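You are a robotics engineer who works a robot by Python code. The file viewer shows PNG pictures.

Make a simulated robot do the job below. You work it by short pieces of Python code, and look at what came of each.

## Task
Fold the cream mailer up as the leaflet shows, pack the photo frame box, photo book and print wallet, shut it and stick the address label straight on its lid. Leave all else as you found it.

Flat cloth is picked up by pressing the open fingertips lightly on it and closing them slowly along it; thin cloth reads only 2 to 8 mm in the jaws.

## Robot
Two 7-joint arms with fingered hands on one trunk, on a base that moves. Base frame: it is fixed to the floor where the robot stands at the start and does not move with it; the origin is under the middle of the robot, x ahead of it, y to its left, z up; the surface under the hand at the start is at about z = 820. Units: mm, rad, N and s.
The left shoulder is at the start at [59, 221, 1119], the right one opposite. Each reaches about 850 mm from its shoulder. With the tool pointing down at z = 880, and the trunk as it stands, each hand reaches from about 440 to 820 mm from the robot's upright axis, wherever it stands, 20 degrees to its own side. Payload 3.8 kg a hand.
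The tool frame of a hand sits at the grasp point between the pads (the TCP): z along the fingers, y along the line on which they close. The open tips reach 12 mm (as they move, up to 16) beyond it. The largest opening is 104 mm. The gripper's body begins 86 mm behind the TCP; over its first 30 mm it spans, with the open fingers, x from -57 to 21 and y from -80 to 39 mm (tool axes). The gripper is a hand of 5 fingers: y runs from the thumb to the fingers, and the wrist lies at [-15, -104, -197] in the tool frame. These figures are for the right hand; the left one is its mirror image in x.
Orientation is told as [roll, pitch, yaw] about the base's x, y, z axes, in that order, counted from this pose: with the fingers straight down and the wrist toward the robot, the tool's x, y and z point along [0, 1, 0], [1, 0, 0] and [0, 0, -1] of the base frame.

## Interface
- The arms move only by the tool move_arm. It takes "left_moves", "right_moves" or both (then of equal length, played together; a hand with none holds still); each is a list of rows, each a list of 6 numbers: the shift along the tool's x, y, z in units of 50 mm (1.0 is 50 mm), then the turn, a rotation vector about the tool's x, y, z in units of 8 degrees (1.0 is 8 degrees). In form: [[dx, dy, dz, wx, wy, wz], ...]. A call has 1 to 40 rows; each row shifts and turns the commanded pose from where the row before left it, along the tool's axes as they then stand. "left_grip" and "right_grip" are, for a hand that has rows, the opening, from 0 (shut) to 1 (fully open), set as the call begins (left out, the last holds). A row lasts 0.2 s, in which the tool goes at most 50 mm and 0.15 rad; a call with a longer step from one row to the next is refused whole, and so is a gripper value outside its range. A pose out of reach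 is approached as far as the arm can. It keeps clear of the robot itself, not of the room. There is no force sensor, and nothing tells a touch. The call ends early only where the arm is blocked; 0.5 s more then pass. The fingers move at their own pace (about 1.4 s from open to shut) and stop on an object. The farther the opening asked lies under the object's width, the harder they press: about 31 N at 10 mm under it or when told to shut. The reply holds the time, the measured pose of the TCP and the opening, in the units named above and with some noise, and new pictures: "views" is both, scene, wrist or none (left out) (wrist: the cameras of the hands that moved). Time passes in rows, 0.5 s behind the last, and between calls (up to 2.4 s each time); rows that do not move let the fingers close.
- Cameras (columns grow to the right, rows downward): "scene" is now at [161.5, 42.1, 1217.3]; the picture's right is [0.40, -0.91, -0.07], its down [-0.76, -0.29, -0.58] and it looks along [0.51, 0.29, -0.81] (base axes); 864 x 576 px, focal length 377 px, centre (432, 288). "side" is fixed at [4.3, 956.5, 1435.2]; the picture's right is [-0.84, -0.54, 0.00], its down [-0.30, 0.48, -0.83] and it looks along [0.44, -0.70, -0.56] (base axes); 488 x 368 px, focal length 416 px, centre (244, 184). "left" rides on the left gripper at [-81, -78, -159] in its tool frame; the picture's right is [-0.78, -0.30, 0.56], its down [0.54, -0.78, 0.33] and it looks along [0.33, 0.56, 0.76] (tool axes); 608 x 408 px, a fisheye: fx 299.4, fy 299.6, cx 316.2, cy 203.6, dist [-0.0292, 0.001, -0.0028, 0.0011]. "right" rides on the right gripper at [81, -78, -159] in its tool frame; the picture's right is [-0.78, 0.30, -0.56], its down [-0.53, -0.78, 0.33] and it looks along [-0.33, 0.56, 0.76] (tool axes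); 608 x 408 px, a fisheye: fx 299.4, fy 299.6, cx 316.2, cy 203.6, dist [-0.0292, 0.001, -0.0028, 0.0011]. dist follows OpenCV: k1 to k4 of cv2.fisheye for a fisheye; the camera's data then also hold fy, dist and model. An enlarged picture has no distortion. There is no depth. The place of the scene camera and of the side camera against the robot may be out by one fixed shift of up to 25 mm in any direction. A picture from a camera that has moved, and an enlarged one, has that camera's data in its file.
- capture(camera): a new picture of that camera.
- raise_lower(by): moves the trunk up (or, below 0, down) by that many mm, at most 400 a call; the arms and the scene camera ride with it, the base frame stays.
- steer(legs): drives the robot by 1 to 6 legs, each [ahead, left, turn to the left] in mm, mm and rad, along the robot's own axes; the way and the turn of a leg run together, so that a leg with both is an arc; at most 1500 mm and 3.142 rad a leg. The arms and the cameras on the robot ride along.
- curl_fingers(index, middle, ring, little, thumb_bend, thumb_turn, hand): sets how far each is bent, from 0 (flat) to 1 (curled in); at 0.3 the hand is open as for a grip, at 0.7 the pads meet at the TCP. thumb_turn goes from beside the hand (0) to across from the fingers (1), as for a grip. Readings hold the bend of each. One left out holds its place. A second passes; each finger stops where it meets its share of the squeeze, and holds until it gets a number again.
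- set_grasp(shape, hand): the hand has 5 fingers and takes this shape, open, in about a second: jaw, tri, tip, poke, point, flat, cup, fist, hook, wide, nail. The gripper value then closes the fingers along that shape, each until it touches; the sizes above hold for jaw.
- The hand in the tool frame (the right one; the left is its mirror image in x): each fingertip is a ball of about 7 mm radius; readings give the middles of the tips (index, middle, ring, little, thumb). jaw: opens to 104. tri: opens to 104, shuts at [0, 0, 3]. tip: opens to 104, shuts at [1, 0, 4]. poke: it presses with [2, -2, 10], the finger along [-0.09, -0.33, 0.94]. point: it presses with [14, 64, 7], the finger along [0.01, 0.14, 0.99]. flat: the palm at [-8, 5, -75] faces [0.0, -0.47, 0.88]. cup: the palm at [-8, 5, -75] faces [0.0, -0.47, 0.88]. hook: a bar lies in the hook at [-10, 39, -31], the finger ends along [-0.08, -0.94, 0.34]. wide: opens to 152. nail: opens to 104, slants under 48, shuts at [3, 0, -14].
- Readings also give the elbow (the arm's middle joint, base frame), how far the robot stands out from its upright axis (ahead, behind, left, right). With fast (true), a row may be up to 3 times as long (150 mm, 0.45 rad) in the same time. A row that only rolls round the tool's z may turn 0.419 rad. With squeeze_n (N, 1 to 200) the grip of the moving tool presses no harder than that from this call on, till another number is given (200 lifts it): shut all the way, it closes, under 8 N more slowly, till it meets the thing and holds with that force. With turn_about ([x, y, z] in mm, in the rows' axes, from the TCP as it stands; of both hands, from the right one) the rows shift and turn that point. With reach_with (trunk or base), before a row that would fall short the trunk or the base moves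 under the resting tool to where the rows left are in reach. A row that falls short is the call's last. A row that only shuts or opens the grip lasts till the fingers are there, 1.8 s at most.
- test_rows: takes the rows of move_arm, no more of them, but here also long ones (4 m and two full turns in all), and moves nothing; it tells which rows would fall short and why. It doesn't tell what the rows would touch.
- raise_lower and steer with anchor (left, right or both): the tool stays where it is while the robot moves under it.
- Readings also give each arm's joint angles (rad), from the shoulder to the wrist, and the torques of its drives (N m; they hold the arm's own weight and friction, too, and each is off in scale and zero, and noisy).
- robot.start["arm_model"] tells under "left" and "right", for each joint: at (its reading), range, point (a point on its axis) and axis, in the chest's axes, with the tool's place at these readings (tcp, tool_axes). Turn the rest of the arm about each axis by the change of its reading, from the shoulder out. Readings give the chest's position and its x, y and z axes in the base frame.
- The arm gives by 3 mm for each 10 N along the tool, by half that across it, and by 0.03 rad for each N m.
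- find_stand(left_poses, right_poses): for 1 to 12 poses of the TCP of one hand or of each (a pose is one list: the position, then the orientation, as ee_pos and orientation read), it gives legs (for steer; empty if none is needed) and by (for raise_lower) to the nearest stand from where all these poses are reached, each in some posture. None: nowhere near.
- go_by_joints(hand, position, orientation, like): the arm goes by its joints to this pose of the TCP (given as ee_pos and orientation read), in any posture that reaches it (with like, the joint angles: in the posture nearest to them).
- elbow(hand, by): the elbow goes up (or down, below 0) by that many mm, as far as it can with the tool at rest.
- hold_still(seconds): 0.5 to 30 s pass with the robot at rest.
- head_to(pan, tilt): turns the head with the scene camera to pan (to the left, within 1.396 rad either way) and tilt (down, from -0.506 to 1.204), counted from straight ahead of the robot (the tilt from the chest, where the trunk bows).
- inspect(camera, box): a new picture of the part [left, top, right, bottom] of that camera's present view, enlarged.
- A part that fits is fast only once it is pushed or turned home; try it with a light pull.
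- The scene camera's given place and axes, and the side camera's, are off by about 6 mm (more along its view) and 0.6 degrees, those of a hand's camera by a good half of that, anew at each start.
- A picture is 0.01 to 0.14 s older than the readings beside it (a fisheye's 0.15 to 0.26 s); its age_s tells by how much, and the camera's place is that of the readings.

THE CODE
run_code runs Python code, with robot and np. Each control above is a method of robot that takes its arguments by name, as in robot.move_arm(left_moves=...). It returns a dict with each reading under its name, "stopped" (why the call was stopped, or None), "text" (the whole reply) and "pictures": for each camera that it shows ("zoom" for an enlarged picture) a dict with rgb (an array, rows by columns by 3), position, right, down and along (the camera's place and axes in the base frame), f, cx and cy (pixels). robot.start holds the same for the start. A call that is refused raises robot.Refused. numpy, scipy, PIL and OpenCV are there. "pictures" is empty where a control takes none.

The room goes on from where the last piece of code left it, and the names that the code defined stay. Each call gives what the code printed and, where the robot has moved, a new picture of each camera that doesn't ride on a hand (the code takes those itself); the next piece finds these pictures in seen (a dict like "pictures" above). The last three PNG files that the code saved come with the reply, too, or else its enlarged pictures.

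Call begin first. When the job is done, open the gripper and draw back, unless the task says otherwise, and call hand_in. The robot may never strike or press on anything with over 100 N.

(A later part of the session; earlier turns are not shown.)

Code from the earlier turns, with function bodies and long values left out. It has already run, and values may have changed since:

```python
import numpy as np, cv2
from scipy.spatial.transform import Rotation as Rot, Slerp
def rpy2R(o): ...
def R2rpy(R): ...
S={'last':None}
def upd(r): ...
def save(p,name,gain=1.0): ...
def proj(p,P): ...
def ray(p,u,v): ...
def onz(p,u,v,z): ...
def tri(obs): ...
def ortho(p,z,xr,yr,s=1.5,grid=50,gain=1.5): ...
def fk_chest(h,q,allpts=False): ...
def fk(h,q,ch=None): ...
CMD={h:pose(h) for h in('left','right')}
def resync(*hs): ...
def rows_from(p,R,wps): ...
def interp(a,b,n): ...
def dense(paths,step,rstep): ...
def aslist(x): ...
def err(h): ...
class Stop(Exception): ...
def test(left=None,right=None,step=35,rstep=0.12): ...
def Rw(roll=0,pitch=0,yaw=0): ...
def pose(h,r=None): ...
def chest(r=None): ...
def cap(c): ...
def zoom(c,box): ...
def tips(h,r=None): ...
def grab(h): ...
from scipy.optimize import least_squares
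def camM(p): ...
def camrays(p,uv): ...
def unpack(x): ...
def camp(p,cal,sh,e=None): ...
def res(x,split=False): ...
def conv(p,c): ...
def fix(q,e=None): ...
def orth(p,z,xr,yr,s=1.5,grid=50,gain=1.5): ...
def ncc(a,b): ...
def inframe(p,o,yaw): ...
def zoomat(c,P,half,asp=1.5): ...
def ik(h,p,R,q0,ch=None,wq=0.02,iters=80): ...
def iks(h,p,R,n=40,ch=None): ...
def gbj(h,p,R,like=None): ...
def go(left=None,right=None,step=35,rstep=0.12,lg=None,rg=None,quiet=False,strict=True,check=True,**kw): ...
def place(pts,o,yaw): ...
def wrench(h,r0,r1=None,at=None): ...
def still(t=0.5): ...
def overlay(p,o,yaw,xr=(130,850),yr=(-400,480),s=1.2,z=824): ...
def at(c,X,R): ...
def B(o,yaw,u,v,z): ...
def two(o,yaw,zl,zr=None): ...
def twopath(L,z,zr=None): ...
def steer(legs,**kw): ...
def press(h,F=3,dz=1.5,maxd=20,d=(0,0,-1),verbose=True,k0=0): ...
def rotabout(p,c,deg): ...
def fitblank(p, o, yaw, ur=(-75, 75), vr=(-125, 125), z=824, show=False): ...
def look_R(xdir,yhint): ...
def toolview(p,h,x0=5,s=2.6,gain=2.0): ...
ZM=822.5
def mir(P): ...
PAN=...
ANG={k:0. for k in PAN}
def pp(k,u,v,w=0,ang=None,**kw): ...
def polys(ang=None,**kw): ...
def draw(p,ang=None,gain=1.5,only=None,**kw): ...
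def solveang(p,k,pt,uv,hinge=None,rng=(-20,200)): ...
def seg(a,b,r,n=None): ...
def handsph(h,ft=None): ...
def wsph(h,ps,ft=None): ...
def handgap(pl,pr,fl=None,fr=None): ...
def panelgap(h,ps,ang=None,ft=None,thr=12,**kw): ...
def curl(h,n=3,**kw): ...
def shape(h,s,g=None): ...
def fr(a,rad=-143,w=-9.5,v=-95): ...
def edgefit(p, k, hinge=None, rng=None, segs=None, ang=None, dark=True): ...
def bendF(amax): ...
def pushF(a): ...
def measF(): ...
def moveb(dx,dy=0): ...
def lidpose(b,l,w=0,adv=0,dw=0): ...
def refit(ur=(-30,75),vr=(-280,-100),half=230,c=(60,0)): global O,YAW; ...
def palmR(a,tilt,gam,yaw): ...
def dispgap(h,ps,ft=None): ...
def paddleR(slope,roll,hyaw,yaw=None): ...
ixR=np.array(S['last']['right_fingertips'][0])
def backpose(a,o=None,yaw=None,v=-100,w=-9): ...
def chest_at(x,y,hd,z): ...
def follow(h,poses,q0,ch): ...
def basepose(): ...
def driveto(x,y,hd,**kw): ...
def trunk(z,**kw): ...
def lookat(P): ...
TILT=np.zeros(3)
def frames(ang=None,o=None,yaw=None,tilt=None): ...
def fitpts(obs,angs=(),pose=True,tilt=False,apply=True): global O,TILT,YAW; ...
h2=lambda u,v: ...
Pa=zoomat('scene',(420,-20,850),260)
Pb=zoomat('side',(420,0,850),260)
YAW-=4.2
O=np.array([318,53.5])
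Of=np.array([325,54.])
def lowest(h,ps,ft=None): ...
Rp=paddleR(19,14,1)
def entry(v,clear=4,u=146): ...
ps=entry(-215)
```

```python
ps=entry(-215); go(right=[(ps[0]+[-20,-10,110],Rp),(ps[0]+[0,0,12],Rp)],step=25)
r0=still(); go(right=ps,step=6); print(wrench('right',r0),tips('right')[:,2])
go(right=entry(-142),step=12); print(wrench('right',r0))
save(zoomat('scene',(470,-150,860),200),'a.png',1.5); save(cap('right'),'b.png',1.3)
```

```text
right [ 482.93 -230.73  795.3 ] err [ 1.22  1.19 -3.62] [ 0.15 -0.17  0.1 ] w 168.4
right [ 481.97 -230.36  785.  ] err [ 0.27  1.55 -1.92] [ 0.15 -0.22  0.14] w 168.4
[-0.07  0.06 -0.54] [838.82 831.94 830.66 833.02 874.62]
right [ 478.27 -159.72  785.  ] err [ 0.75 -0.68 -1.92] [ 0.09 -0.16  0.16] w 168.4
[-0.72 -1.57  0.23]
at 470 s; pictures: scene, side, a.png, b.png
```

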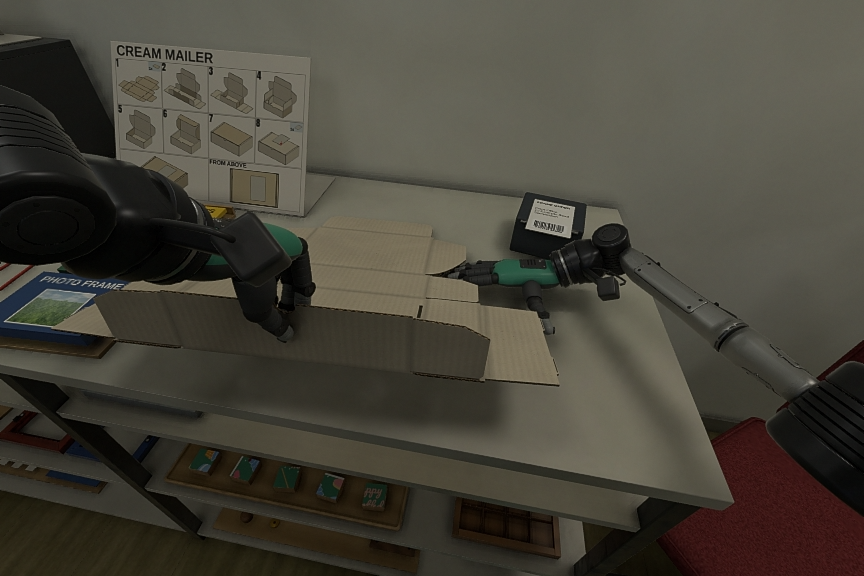

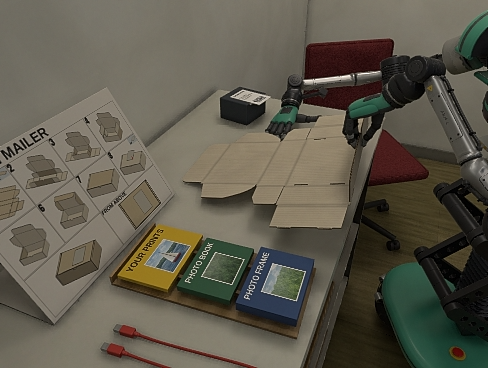

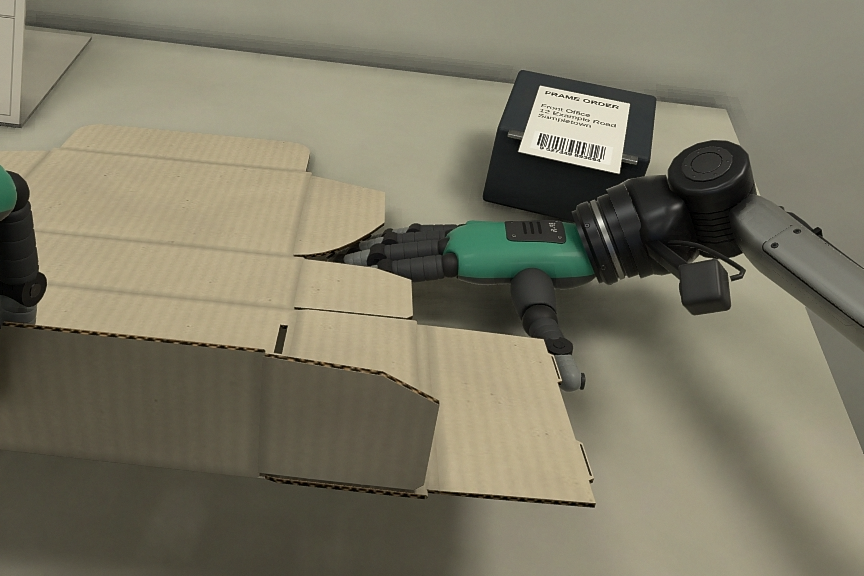

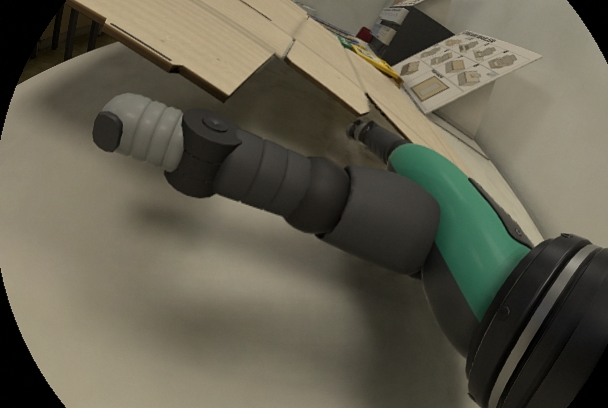

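```python
go(left=((247,47,915),None),step=10)
save(cap('right'),'a.png',1.3)
go(left=((243,47,872),None),step=10)
save(cap('right'),'b.png',1.3); save(zoomat('scene',(400,-50,850),240),'c.png',1.5)
```

```text
left [247.6   46.89 913.2 ] err [ 0.6  -0.11 -1.8 ] [-0.41 -0.04  0.2 ] w 0.0
left [242.45  48.18 870.3 ] err [-0.55  1.18 -1.7 ] [-0.25 -0.07  0.09] w 0.0
at 474 s; pictures: scene, side, a.png, b.png, c.png
```

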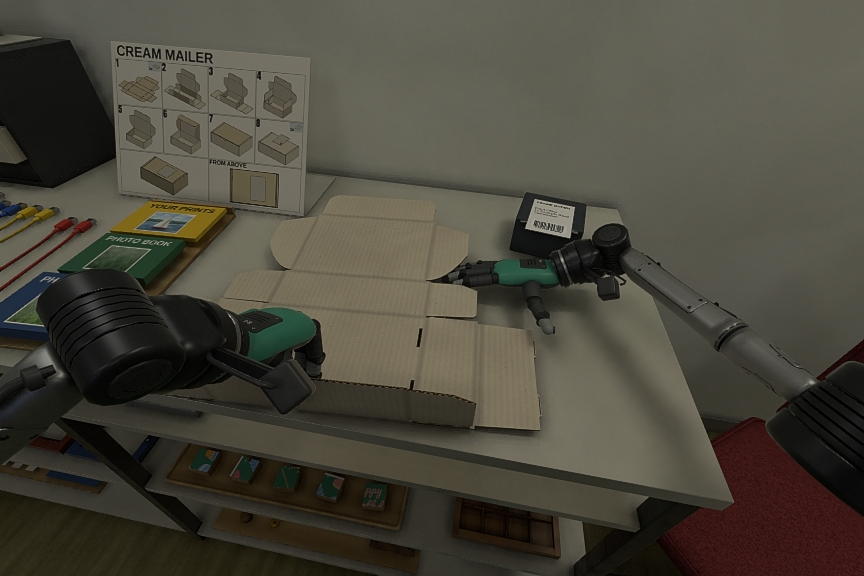

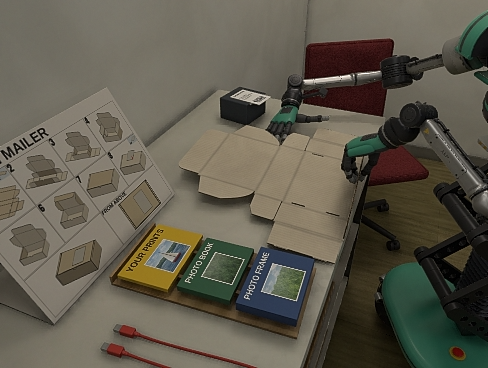

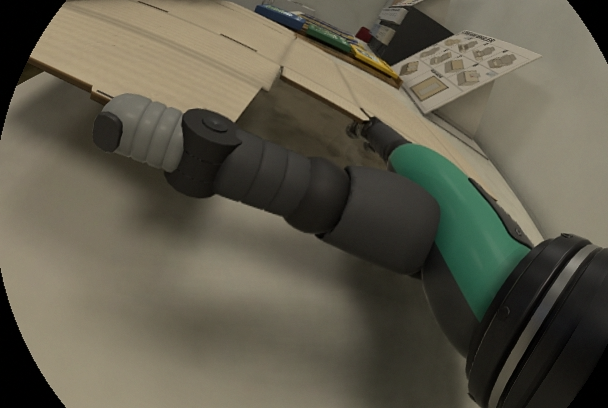

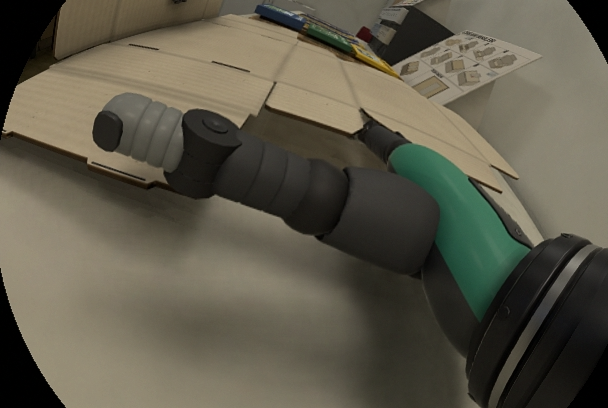

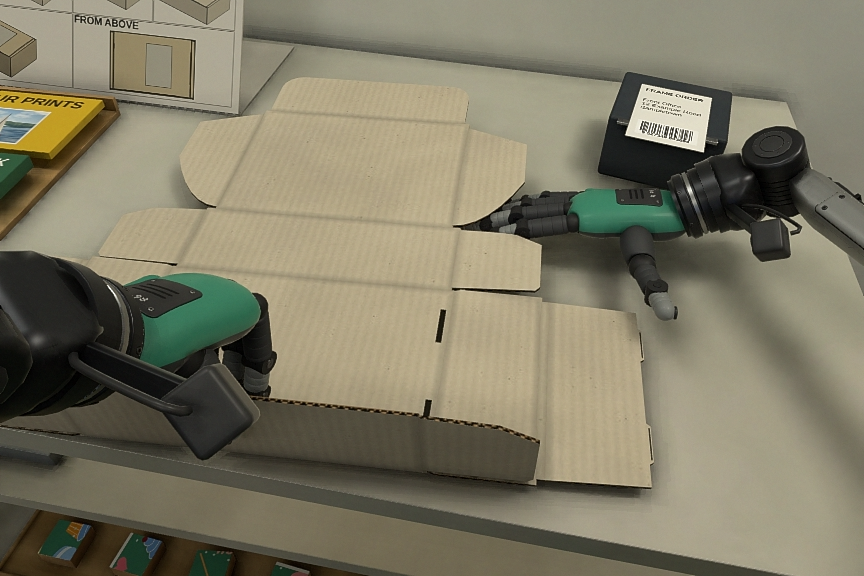

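```python
Pa=zoomat('scene',(400,-50,850),240)
TILT=np.array([12,0,-8.]); O=np.array([322,52.]); ANG['F']=85
fitpts([(Pa,'iR',-74,-274,(651,487)),(Pa,'iR',74,-274,(636,313)),(Pa,'eBR',133,-195,(541,244)),(Pa,'eBR',85,-195,(541,287)),(Pa,'wR',278,-176,(527,143)),(Pa,'wR',218,-176,(525,184)),(Pa,'lid',305,-112,(470,124)),
 (Pa,'wL',278,176,(197,122)),(Pa,'wL',218,176,(180,157)),(Pa,'eBL',85,195,(97,254)),(Pa,'base',79,-121,(453,289)),(Pa,'base',79,121,(177,264)),(Pa,'F',-152,-121,(431,416))],angs=('B','lid','F'),tilt=True)
T=frames(); print((tips('right')-T['base'][1])@T['base'][0])
go(right=(CMD['right'][0]+np.append(place((-4,42),(0,0),YAW),3),None),step=6)
print((tips('right')-T['base'][1])@T['base'][0])
save(draw(zoomat('scene',(400,-50,850),240)),'c.png'); save(cap('right'),'b.png',1.3)
```

```text
[325.27  48.71] 4.32 [ 3.35 -1.13 -9.46] {'B': np.float64(-1.1), 'lid': np.float64(-3.5), 'F': np.float64(98.1)} res [1.  4.3 2.8 3.  1.4 2.  2.5 2.2 2.7 1.4 1.2 1.2 1.3]
[[ 142.4  -141.15  -15.  ]
 [ 164.43 -131.64  -22.7 ]
 [ 184.53 -143.11  -29.77]
 [ 206.44 -167.51  -30.79]
 [  49.75 -289.52   35.38]]
right [ 472.37 -119.03  788.5 ] err [ 2.   -1.57 -1.42] [ 0.32  0.35 -0.44] w 167.4
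[[ 143.5   -96.79    0.07]
 [ 163.08  -90.55  -18.88]
 [ 183.69 -102.44  -25.21]
 [ 205.29 -127.1   -26.45]
 [  47.69 -247.32   40.83]]
at 477 s; pictures: scene, side, c.png, b.png
```

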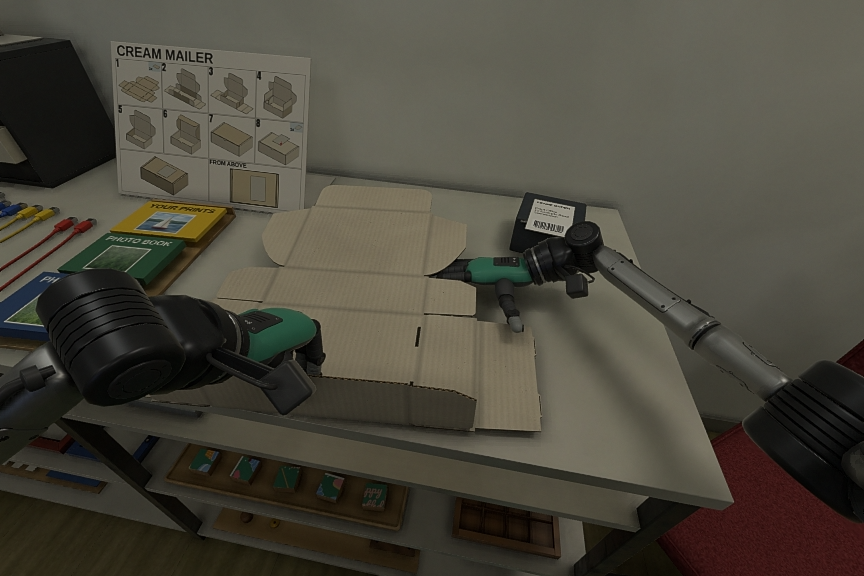

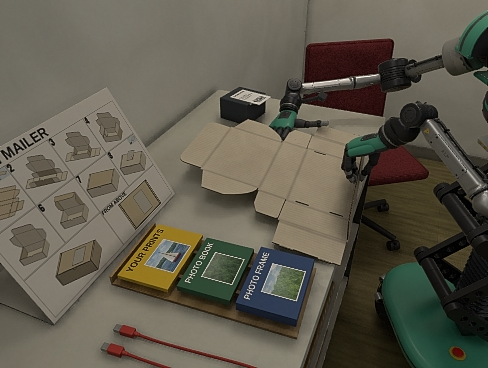

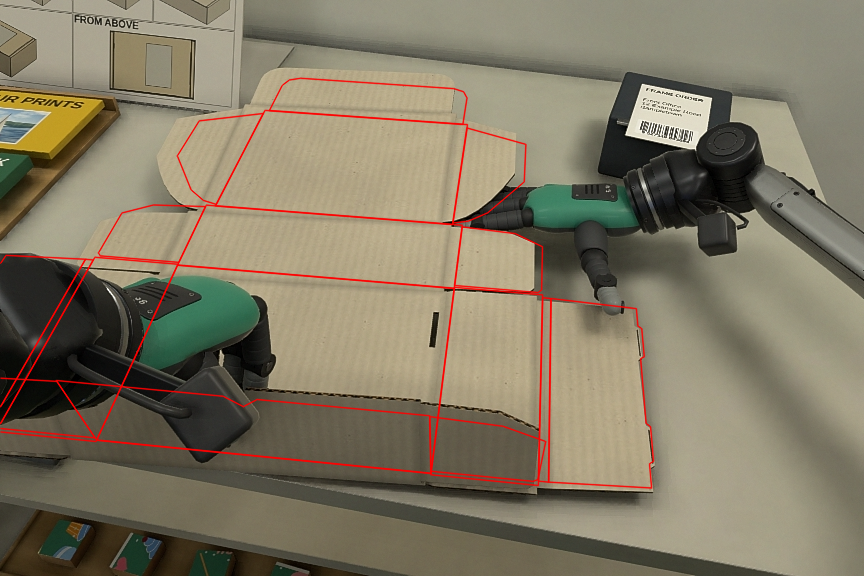

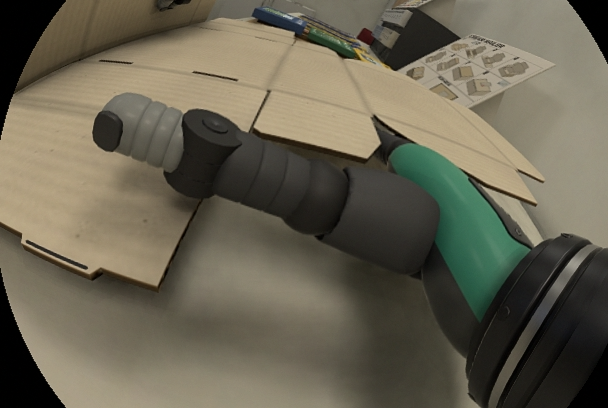

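```python
print(S['last']['right_bend'],S['last']['right_fingertips'])
Pa=zoomat('scene',tips('right')[0]+[0,-25,0],50); im=np.clip(Pa['rgb']*1.7,0,255).astype(np.uint8).copy()
for t in tips('right')[:4]: cv2.circle(im,tuple(int(x) for x in proj(Pa,t)),4,(255,0,0),-1)
save(im,'a.png'); save(zoomat('right',tips('right')[0]+[0,-40,0],60),'b.png',1.6); save(zoomat('side',tips('right')[0]+[0,-25,0],70),'c.png',1.4)
```

```text
[0.0, 0.03, 0.03, 0.0, 0.0, 0.01] [[14.8, 98.6, -26.9], [-10.1, 102.2, -14.7], [-32.4, 93.8, -20.9], [-54.6, 75.7, -36.9], [106.9, -46.3, -90.3]]
at 477 s; pictures: a.png, b.png, c.png
```

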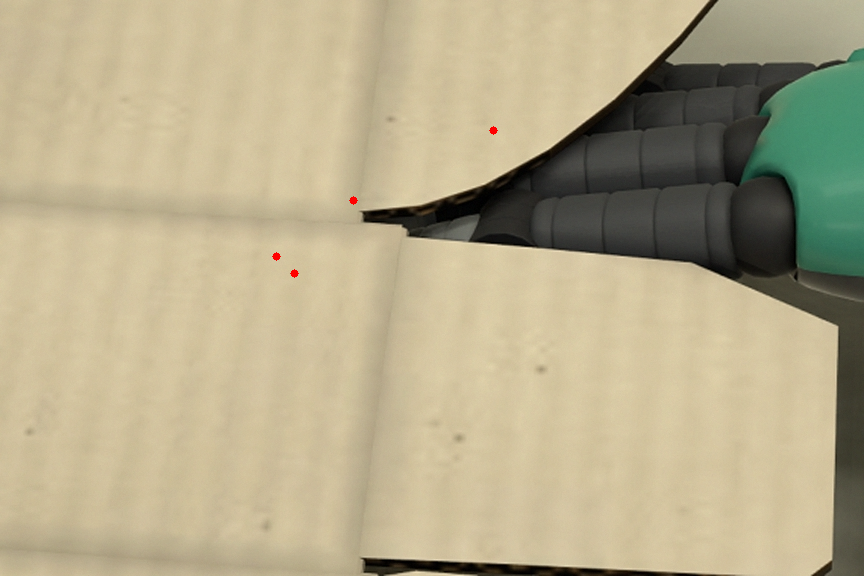

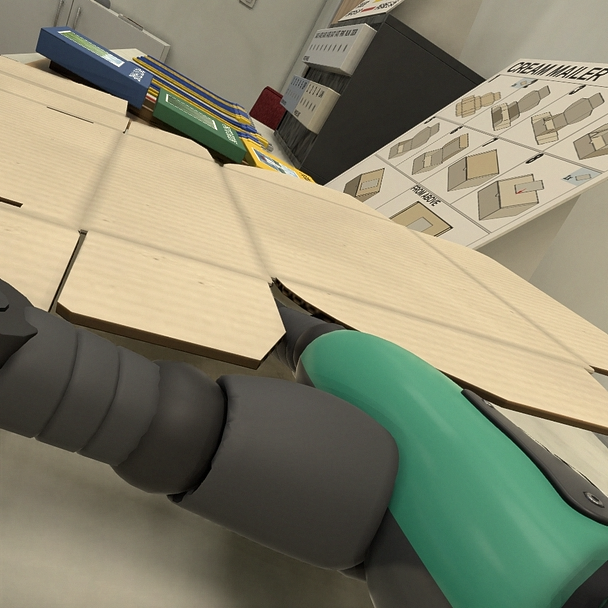

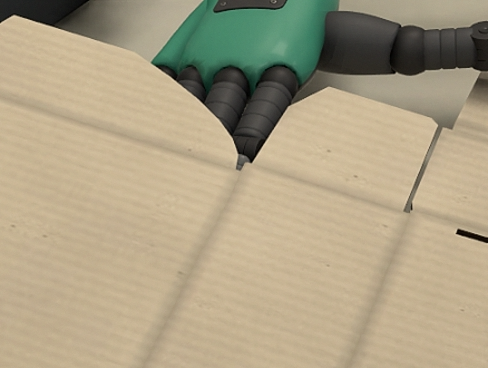

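```python
go(left=[CMD['left']]*6,lg=1.0,squeeze_n=200,quiet=True)
go(left=[((252,47,872),Rw(0,0,0)),((254,15,872),Rw(0,0,3))],step=15)
go(left=((254,15,852),None),step=8); r0=still()
for z in(846,840,835,831,828):
    go(left=((254,15,z),None),step=4,quiet=True); f=wrench('left',r0); print(z,tips('left')[:3,2],f,wrench('right',r0))
    if f[2]>14: break
Pa=zoomat('scene',(400,-20,850),240); save(Pa,'a.png',1.5); Pb=zoomat('side',(420,50,880),240); save(cv2.resize(Pb['rgb'],None,fx=2,fy=2,interpolation=cv2.INTER_CUBIC),'b.png',1.3)
```

```text
left [253.04  14.7  870.5 ] err [-0.96 -0.3  -1.5 ] [-0.39 -0.25  0.32] w 99.0
left [253.56  14.21 850.2 ] err [-0.44 -0.79 -1.8 ] [-0.21 -0.3   0.21] w 99.0
846 [843.91 841.98 845.81] [-0.59 -0.83  3.38] [ 0.02 -0.66 -1.51]
840 [842.42 840.89 844.35] [-1.39 -1.34  8.68] [ 0.69 -0.78 -3.41]
835 [837.   834.93 838.95] [-1.84 -1.76 10.82] [ 1.01 -1.   -3.46]
831 [835.73 833.67 837.69] [-1.5 -1.4 11.9] [ 0.32 -1.16 -3.98]
828 [833.64 831.9  835.72] [-1.91 -1.44 13.7 ] [ 2.03 -1.76 -4.6 ]
at 488 s; pictures: scene, side, a.png, b.png
```

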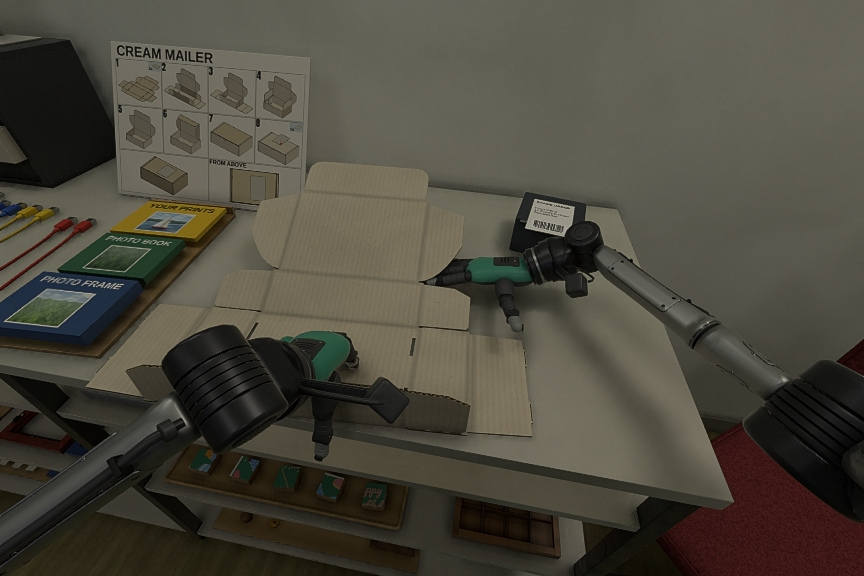

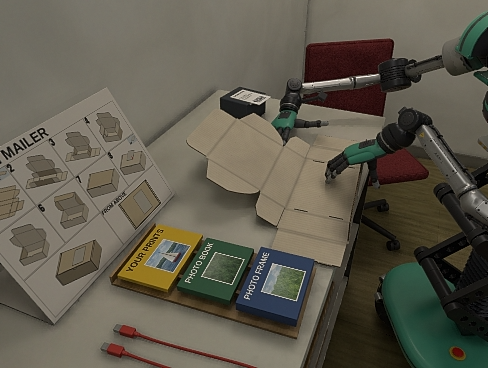

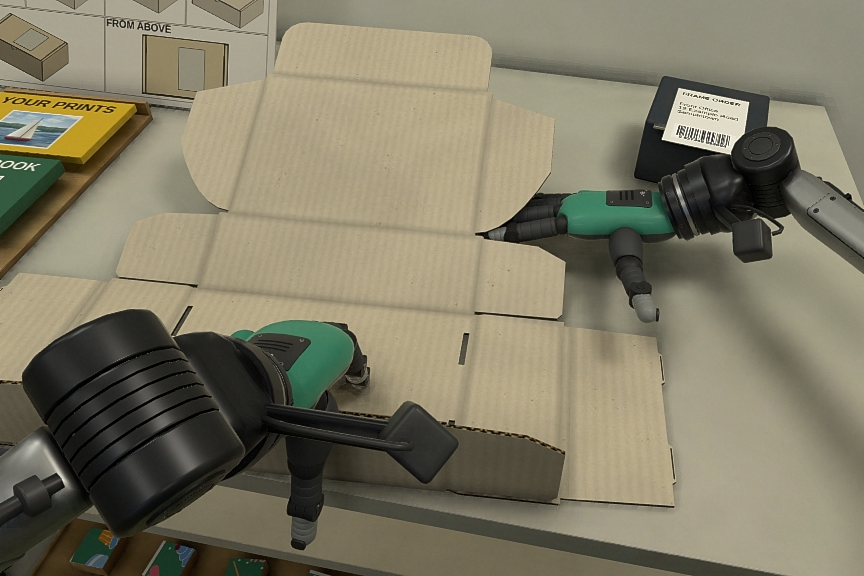

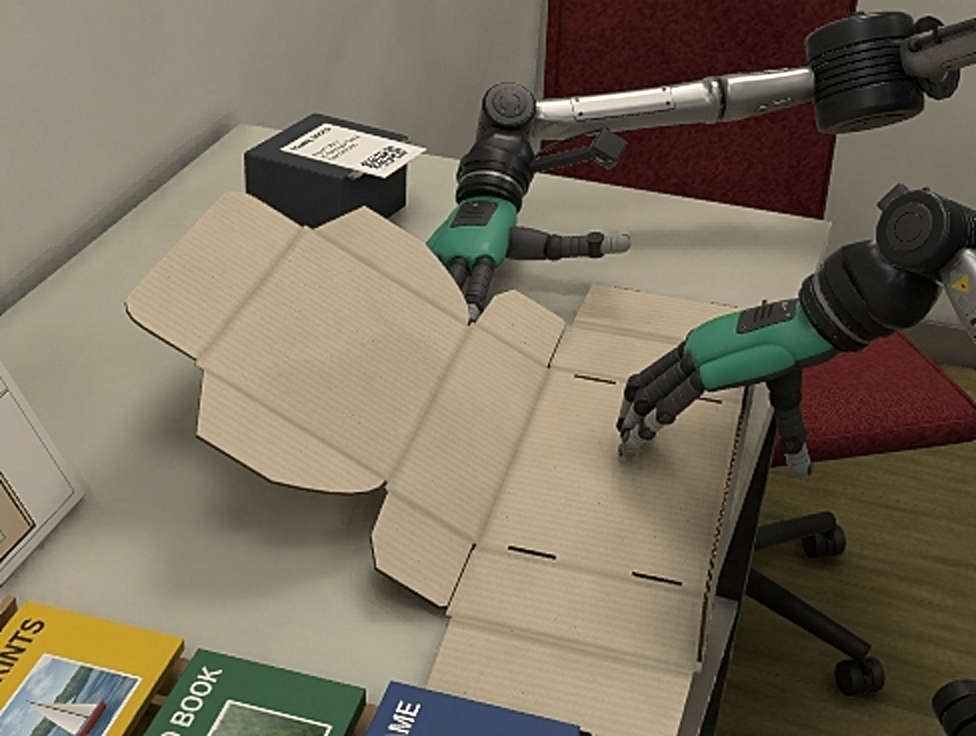

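```python
TILT=np.zeros(3); ANG.update(B=30,lid=0,F=88)
fitpts([(Pa,'iR',-74,-274,(674,504)),(Pa,'iR',74,-274,(656,338)),(Pa,'wR',278,-176,(555,118)),(Pa,'wR',218,-176,(552,172)),(Pa,'lid',305,-112,(495,96)),(Pa,'lid',305,112,(273,73)),
 (Pa,'wL',278,176,(196,92)),(Pa,'wL',218,176,(181,141)),(Pa,'eBL',85,195,(117,274)),(Pa,'base',79,-121,(476,313)),(Pa,'base',79,121,(196,285)),(Pa,'F',-152,-121,(455,425)),(Pa,'iL',74,274,(18,274)),
 (Pb,'wL',278,176,h2(197,436)),(Pb,'wL',218,176,h2(270,482)),(Pb,'lid',151,112,h2(385,484)),(Pb,'base',79,121,h2(474,545)),(Pb,'base',79,-121,h2(549,366)),(Pb,'lid',305,-112,h2(308,228))],angs=('B','lid','F'),tilt=True)
T=frames(); print((tips('right')-T['B'][1])@T['B'][0]); print((tips('left')-T['base'][1])@T['base'][0]); print(pp('iL',-74,277),pp('base',-79,121),pp('base',-79,-121))
save(draw(Pa),'a.png')
```

```text
[315.02  57.15] 4.71 [-0.36  0.47 -2.12] {'B': np.float64(24.0), 'lid': np.float64(-0.6), 'F': np.float64(94.5)} res [2.3 2.9 3.7 3.9 3.1 4.6 2.  1.2 2.5 0.6 1.6 2.1 3.1 2.1 1.3 2.2 1.2 1.7 2.5]
[[ 149.13 -106.05  -10.06]
 [ 166.27  -99.21  -29.23]
 [ 182.32 -110.89  -42.2 ]
 [ 203.48 -136.04  -48.62]
 [  72.78 -254.06   64.55]]
[[  -5.71  -44.22   12.08]
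 [  -2.94  -26.11   10.08]
 [  -1.4   -10.     13.72]
 [  -3.45    5.15   32.77]
 [-122.5   -35.03   14.34]]
[218.48 327.12 821.69] [226.37 171.25 820.22] [246.32 -69.92 818.22]
at 488 s; pictures: a.png
```

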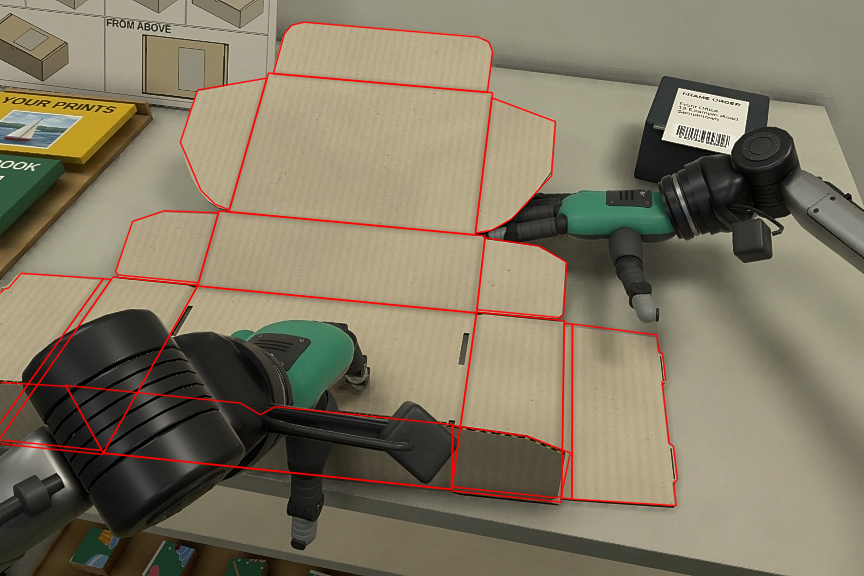

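```python
TILT=np.zeros(3); O=np.array([316.,57.]); ANG.update(F=92,lid=0)
AK=[25,35,50,70,90,110,132]
def backpose(a,v=-103,w=-9,rad=None):
    slope=np.interp(a,AK,[19,19,20,24,28,32,35]); roll=np.interp(a,AK,[14,20,35,50,58,58,50]); hy=np.interp(a,AK,[0,3,8,10,10,8,3]); rad=rad or np.interp(a,AK,[70,67,64,63,63,63,63])
    return at(ixR,pp('B',79+rad,v,w,{'B':a}),paddleR(slope,roll,hy))
print(CMD['right'][0],backpose(25)[0])
for a in AK: ps=backpose(a); print(a,round(dispgap('right',ps)),round(handgap(CMD['left'],ps)),panelgap('right',ps,{'B':a},thr=6),panelgap('left',pose('left'),{'B':a},thr=15))
go(left=(CMD['left'][0]+[0,0,-2],None),quiet=True)
for aa in([30,35,40,45],[50,55,60,65]):
    go(right=[backpose(a) for a in aa],step=10,rstep=0.06); print(wrench('left',r0),wrench('right',r0),S['last']['right_fingertips'][0])
Pa=zoomat('scene',(380,0,900),240); save(draw(Pa,{'B':65}),'a.png'); Pb=zoomat('side',(420,50,920),240); save(cv2.resize(draw(Pb,{'B':65},1.3),None,fx=2,fy=2,interpolation=cv2.INTER_CUBIC),'b.png')
```

```text
[ 470.37 -117.46  789.92] [ 469.43 -113.28  790.33]
25 45 146 {'B': (-7.2, [14, 93, -31]), 'lid': (-8.7, [14, 93, -31]), 'eBR': (1.8, [13, 85, -43]), 'wR': (-8.4, [-11, 60, -60])} {'base': (0.4, [12, 59, 4]), 'F': (14.2, [-8, -35, -79]), 'table': 3.7}
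35 45 140 {'B': (-7.4, [14, 93, -31]), 'lid': (-7.9, [14, 93, -31]), 'eBR': (1.4, [13, 85, -43]), 'wR': (-7.5, [13, 89, -38])} {'base': (0.4, [12, 59, 4]), 'F': (14.2, [-8, -35, -79]), 'table': 3.7}
50 47 132 {'B': (-3.8, [14, 93, -31]), 'lid': (-5.2, [13, 89, -38]), 'eBR': (3.4, [13, 85, -43]), 'wR': (-8.8, [12, 65, -61])} {'base': (0.4, [12, 59, 4]), 'F': (14.2, [-8, -35, -79]), 'table': 3.7}
70 76 117 {'B': (-0.5, [14, 96, -24]), 'lid': (0.5, [14, 96, -24]), 'wR': (2.9, [13, 89, -38])} {'base': (0.4, [12, 59, 4]), 'F': (14.2, [-8, -35, -79]), 'table': 3.7}
90 108 100 {'B': (1.9, [14, 96, -24]), 'lid': (2.9, [14, 96, -24])} {'base': (0.4, [12, 59, 4]), 'F': (14.2, [-8, -35, -79]), 'table': 3.7}
110 141 81 {'B': (3.3, [14, 96, -24]), 'lid': (4.5, [14, 96, -24])} {'base': (0.4, [12, 59, 4]), 'F': (14.2, [-8, -35, -79]), 'table': 3.7}
132 174 61 {'B': (1.0, [-10, 103, -17]), 'lid': (5.6, [14, 96, -24]), 'eBR': (3.8, [-32, 94, -20])} {'base': (0.4, [12, 59, 4]), 'F': (14.2, [-8, -35, -79]), 'lid': (8.1, [38, 22, -86]), 'table': 3.7}
right [ 444.31 -118.17  810.6 ] err [ 1.58 -1.12 -3.52] [-0.2   0.31 -0.12] w 168.1
[-1.5   1.09 14.11] [ 0.42 -3.41 -4.73] [11.8, 95.3, -23.5]
right [ 413.21 -121.46  841.6 ] err [ 1.98  0.75 -0.94] [-0.06  0.26 -0.35] w 164.8
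[-2.65 -1.1  15.74] [ 4.35  0.18 -0.31] [18.0, 95.6, -22.2]
at 492 s; pictures: scene, side, a.png, b.png
```

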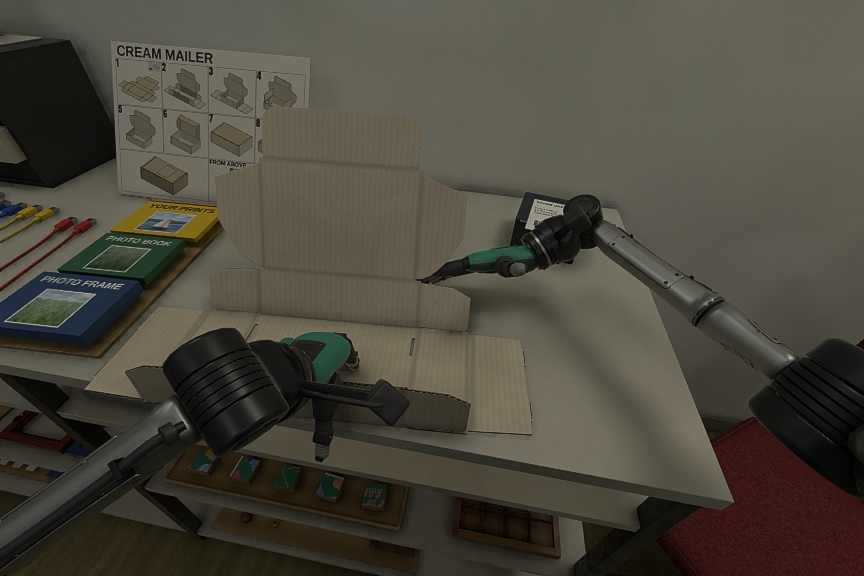

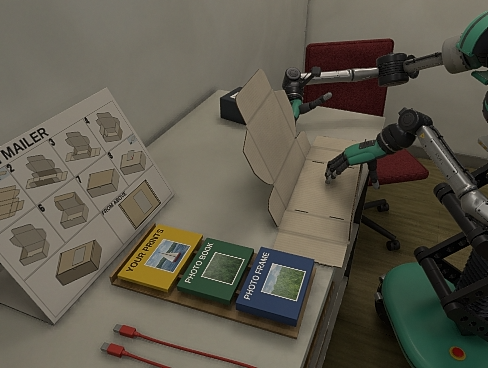

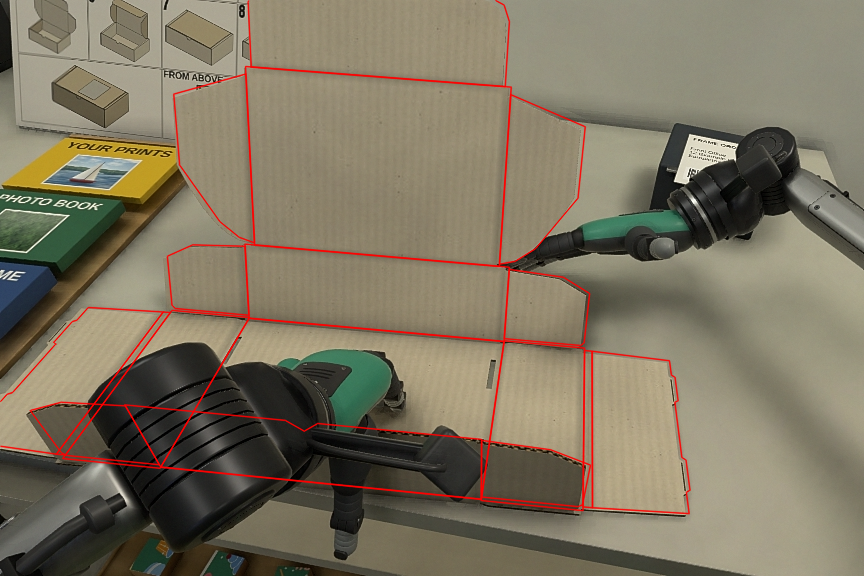

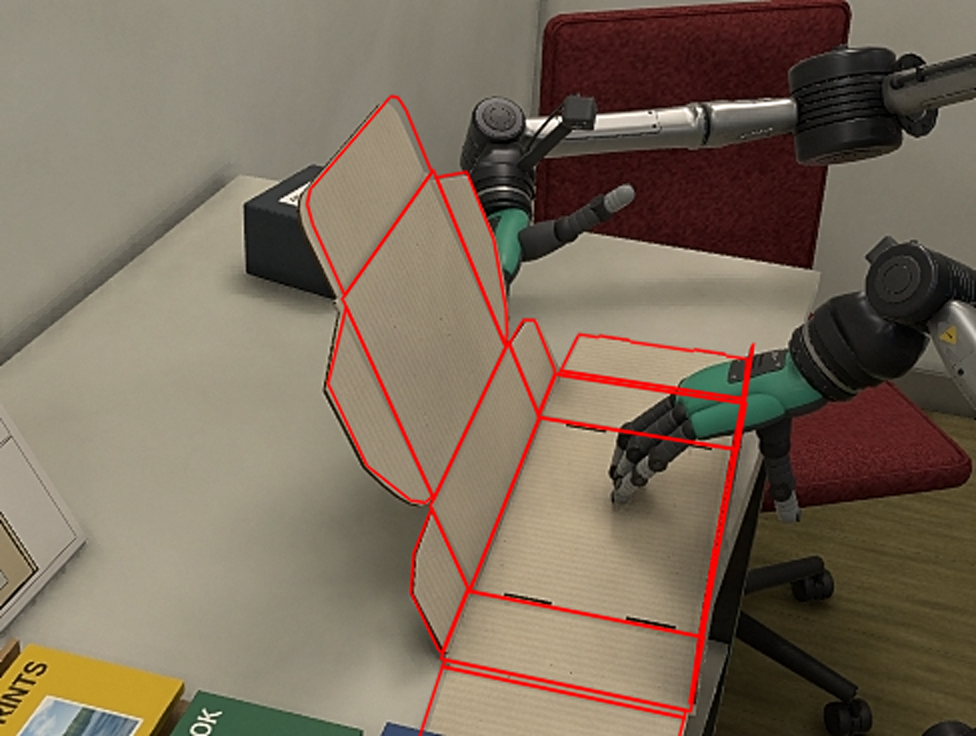

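```python
def big(p,ang=None,gain=1.3): return cv2.resize(draw(p,ang,gain),None,fx=2,fy=2,interpolation=cv2.INTER_CUBIC)
for aa in([70,75,80,85],[90,95,100,105]):
    go(right=[backpose(a) for a in aa],step=10,rstep=0.06); print(wrench('left',r0),wrench('right',r0),S['last']['right_fingertips'][:2])
Pa=zoomat('scene',(340,0,900),240); save(draw(Pa,{'B':103}),'a.png'); Pb=zoomat('side',(360,50,950),240); save(big(Pb,{'B':103}),'b.png')
```

```text
right [ 382.87 -123.25  864.5 ] err [1.03 1.5  0.19] [ 0.12  0.12 -0.36] w 166.1
[-1.02 -0.91 15.38] [2.38 1.53 0.88] [[12.6, 90.7, -19.3], [-10.6, 103.5, -15.7]]
right [ 356.58 -126.25  873.9 ] err [ 0.68 -0.05  1.39] [ 0.48 -0.09 -0.15] w 169.2
[-0.86 -1.07 13.96] [1.12 2.65 1.86] [[4.4, 88.7, -15.6], [-10.6, 103.5, -15.7]]
at 496 s; pictures: scene, side, a.png, b.png
```

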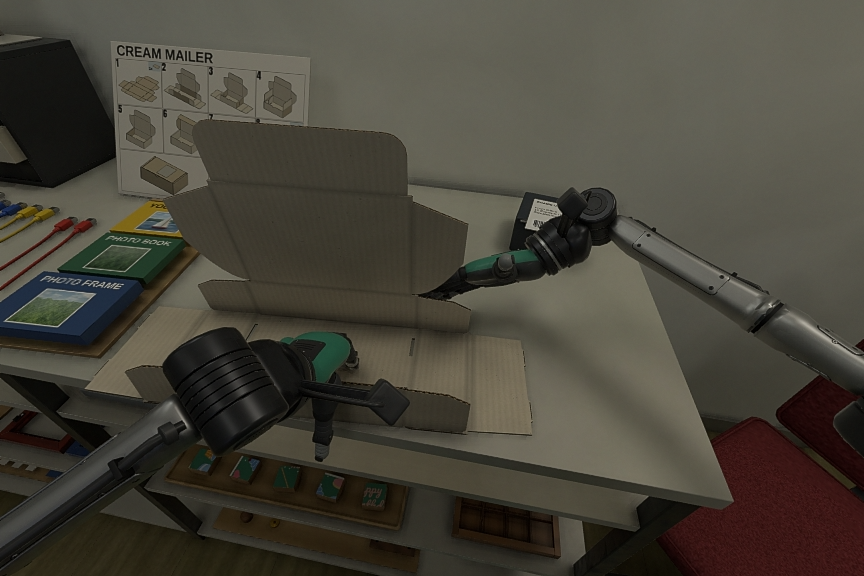

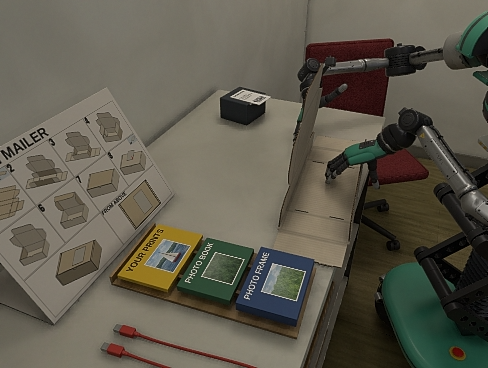

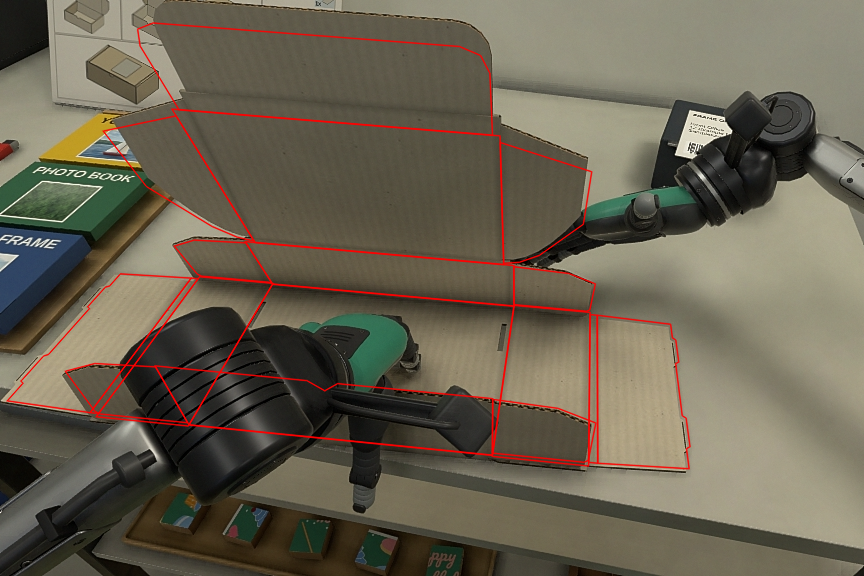

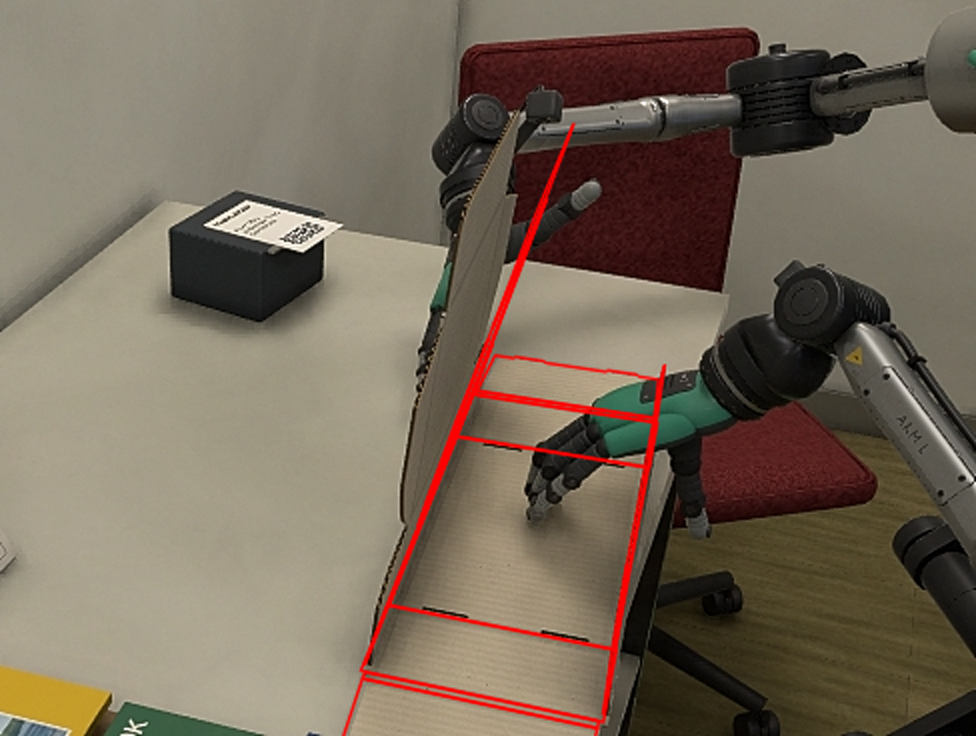

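```python
def backpose2(a,roll,slope=30,hy=6,v=-101,rad=66,w=-9): return at(ixR,pp('B',79+rad,v,w,{'B':a}),paddleR(slope,roll,hy))
def measB(lo,hi):
    P=zoomat('scene',(330,30,950),260); b=edgefit(P,'tuck','B',rng=(lo,hi),segs=[((372,-85),(372,85))]); return b,P
print(measB(85,110)[0])
for a,ro,hy in[(105,66,8),(115,60,6),(125,54,4),(135,48,0),(145,40,-4)]:
    ps=backpose2(a,ro,hy=hy); T=frames({'B':a-6}); print(a,((np.array(S['last']['right_fingertips'])[:4]@ps[1].T+ps[0]-T['B'][1])@T['B'][0]).round(0).tolist(),panelgap('right',ps,{'B':a-6},thr=8))
for a,ro,hy in[(107,66,8),(115,60,6),(123,55,4)]:
    go(right=backpose2(a,ro,hy=hy),step=5,rstep=0.05); b,Pa=measB(a-20,a+5); print(a,b,wrench('right',r0),S['last']['right_fingertips'][:3])
save(draw(Pa,{'B':b[0]}),'a.png'); Pb=zoomat('side',(330,50,950),240); save(big(Pb,{'B':b[0]}),'b.png')
```

```text
(95.25, -12.1)
105 [[138.0, -106.0, 1.0], [122.0, -99.0, -10.0], [108.0, -117.0, -17.0], [101.0, -147.0, -30.0]] {'B': (-7.7, [4, 89, -16]), 'lid': (-0.3, [5, 86, -23]), 'eBR': (0.9, [6, 84, -31]), 'wR': (0.9, [6, 84, -31])}
115 [[139.0, -106.0, 2.0], [122.0, -99.0, -8.0], [107.0, -117.0, -14.0], [98.0, -146.0, -27.0]] {'B': (-7.1, [4, 89, -16]), 'lid': (-0.1, [5, 86, -23]), 'eBR': (1.3, [6, 84, -31]), 'wR': (1.6, [6, 84, -31])}
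125 [[139.0, -106.0, 2.0], [121.0, -99.0, -6.0], [106.0, -116.0, -11.0], [95.0, -145.0, -23.0]] {'B': (-6.6, [4, 89, -16]), 'lid': (0.1, [5, 86, -23]), 'eBR': (1.5, [6, 84, -31]), 'wR': (2.1, [5, 86, -23])}
135 [[139.0, -106.0, 3.0], [121.0, -99.0, -4.0], [105.0, -116.0, -8.0], [94.0, -146.0, -19.0]] {'B': (-6.0, [4, 89, -16]), 'lid': (-0.0, [5, 86, -23]), 'eBR': (-0.1, [-32, 94, -20]), 'wR': (2.0, [5, 86, -23])}
145 [[140.0, -106.0, 3.0], [121.0, -99.0, -3.0], [105.0, -117.0, -6.0], [93.0, -146.0, -16.0]] {'B': (-6.1, [5, 86, -23]), 'lid': (-0.1, [5, 86, -23]), 'eBR': (-1.9, [-32, 94, -20]), 'wR': (1.9, [5, 86, -23])}
right [ 346.  -122.3  879.4] err [ 1.31 -1.23 -1.83] [-0.17 -0.08 -0.15] w 167.4
107 (102.25, -11.9) [ 0.92  0.72 -1.  ] [[13.7, 97.0, -26.1], [-10.6, 103.5, -15.7], [-32.0, 94.1, -20.4]]
right [ 339.31 -122.27  871.6 ] err [ 1.3   0.18 -1.83] [ 0.03  0.09 -0.26] w 163.8
115 (109.75, -13.7) [ 0.29  1.8  -0.37] [[20.0, 96.0, -24.0], [-10.6, 103.5, -15.7], [-32.0, 94.1, -20.4]]
right [ 331.74 -123.81  865.7 ] err [ 0.52 -0.45  0.02] [ 0.39  0.   -0.2 ] w 164.0
123 (116.75, -15.8) [0.5  3.81 2.28] [[18.2, 91.9, -20.7], [-10.2, 98.8, -14.4], [-32.0, 94.1, -20.4]]
at 500 s; pictures: scene, side, a.png, b.png
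```

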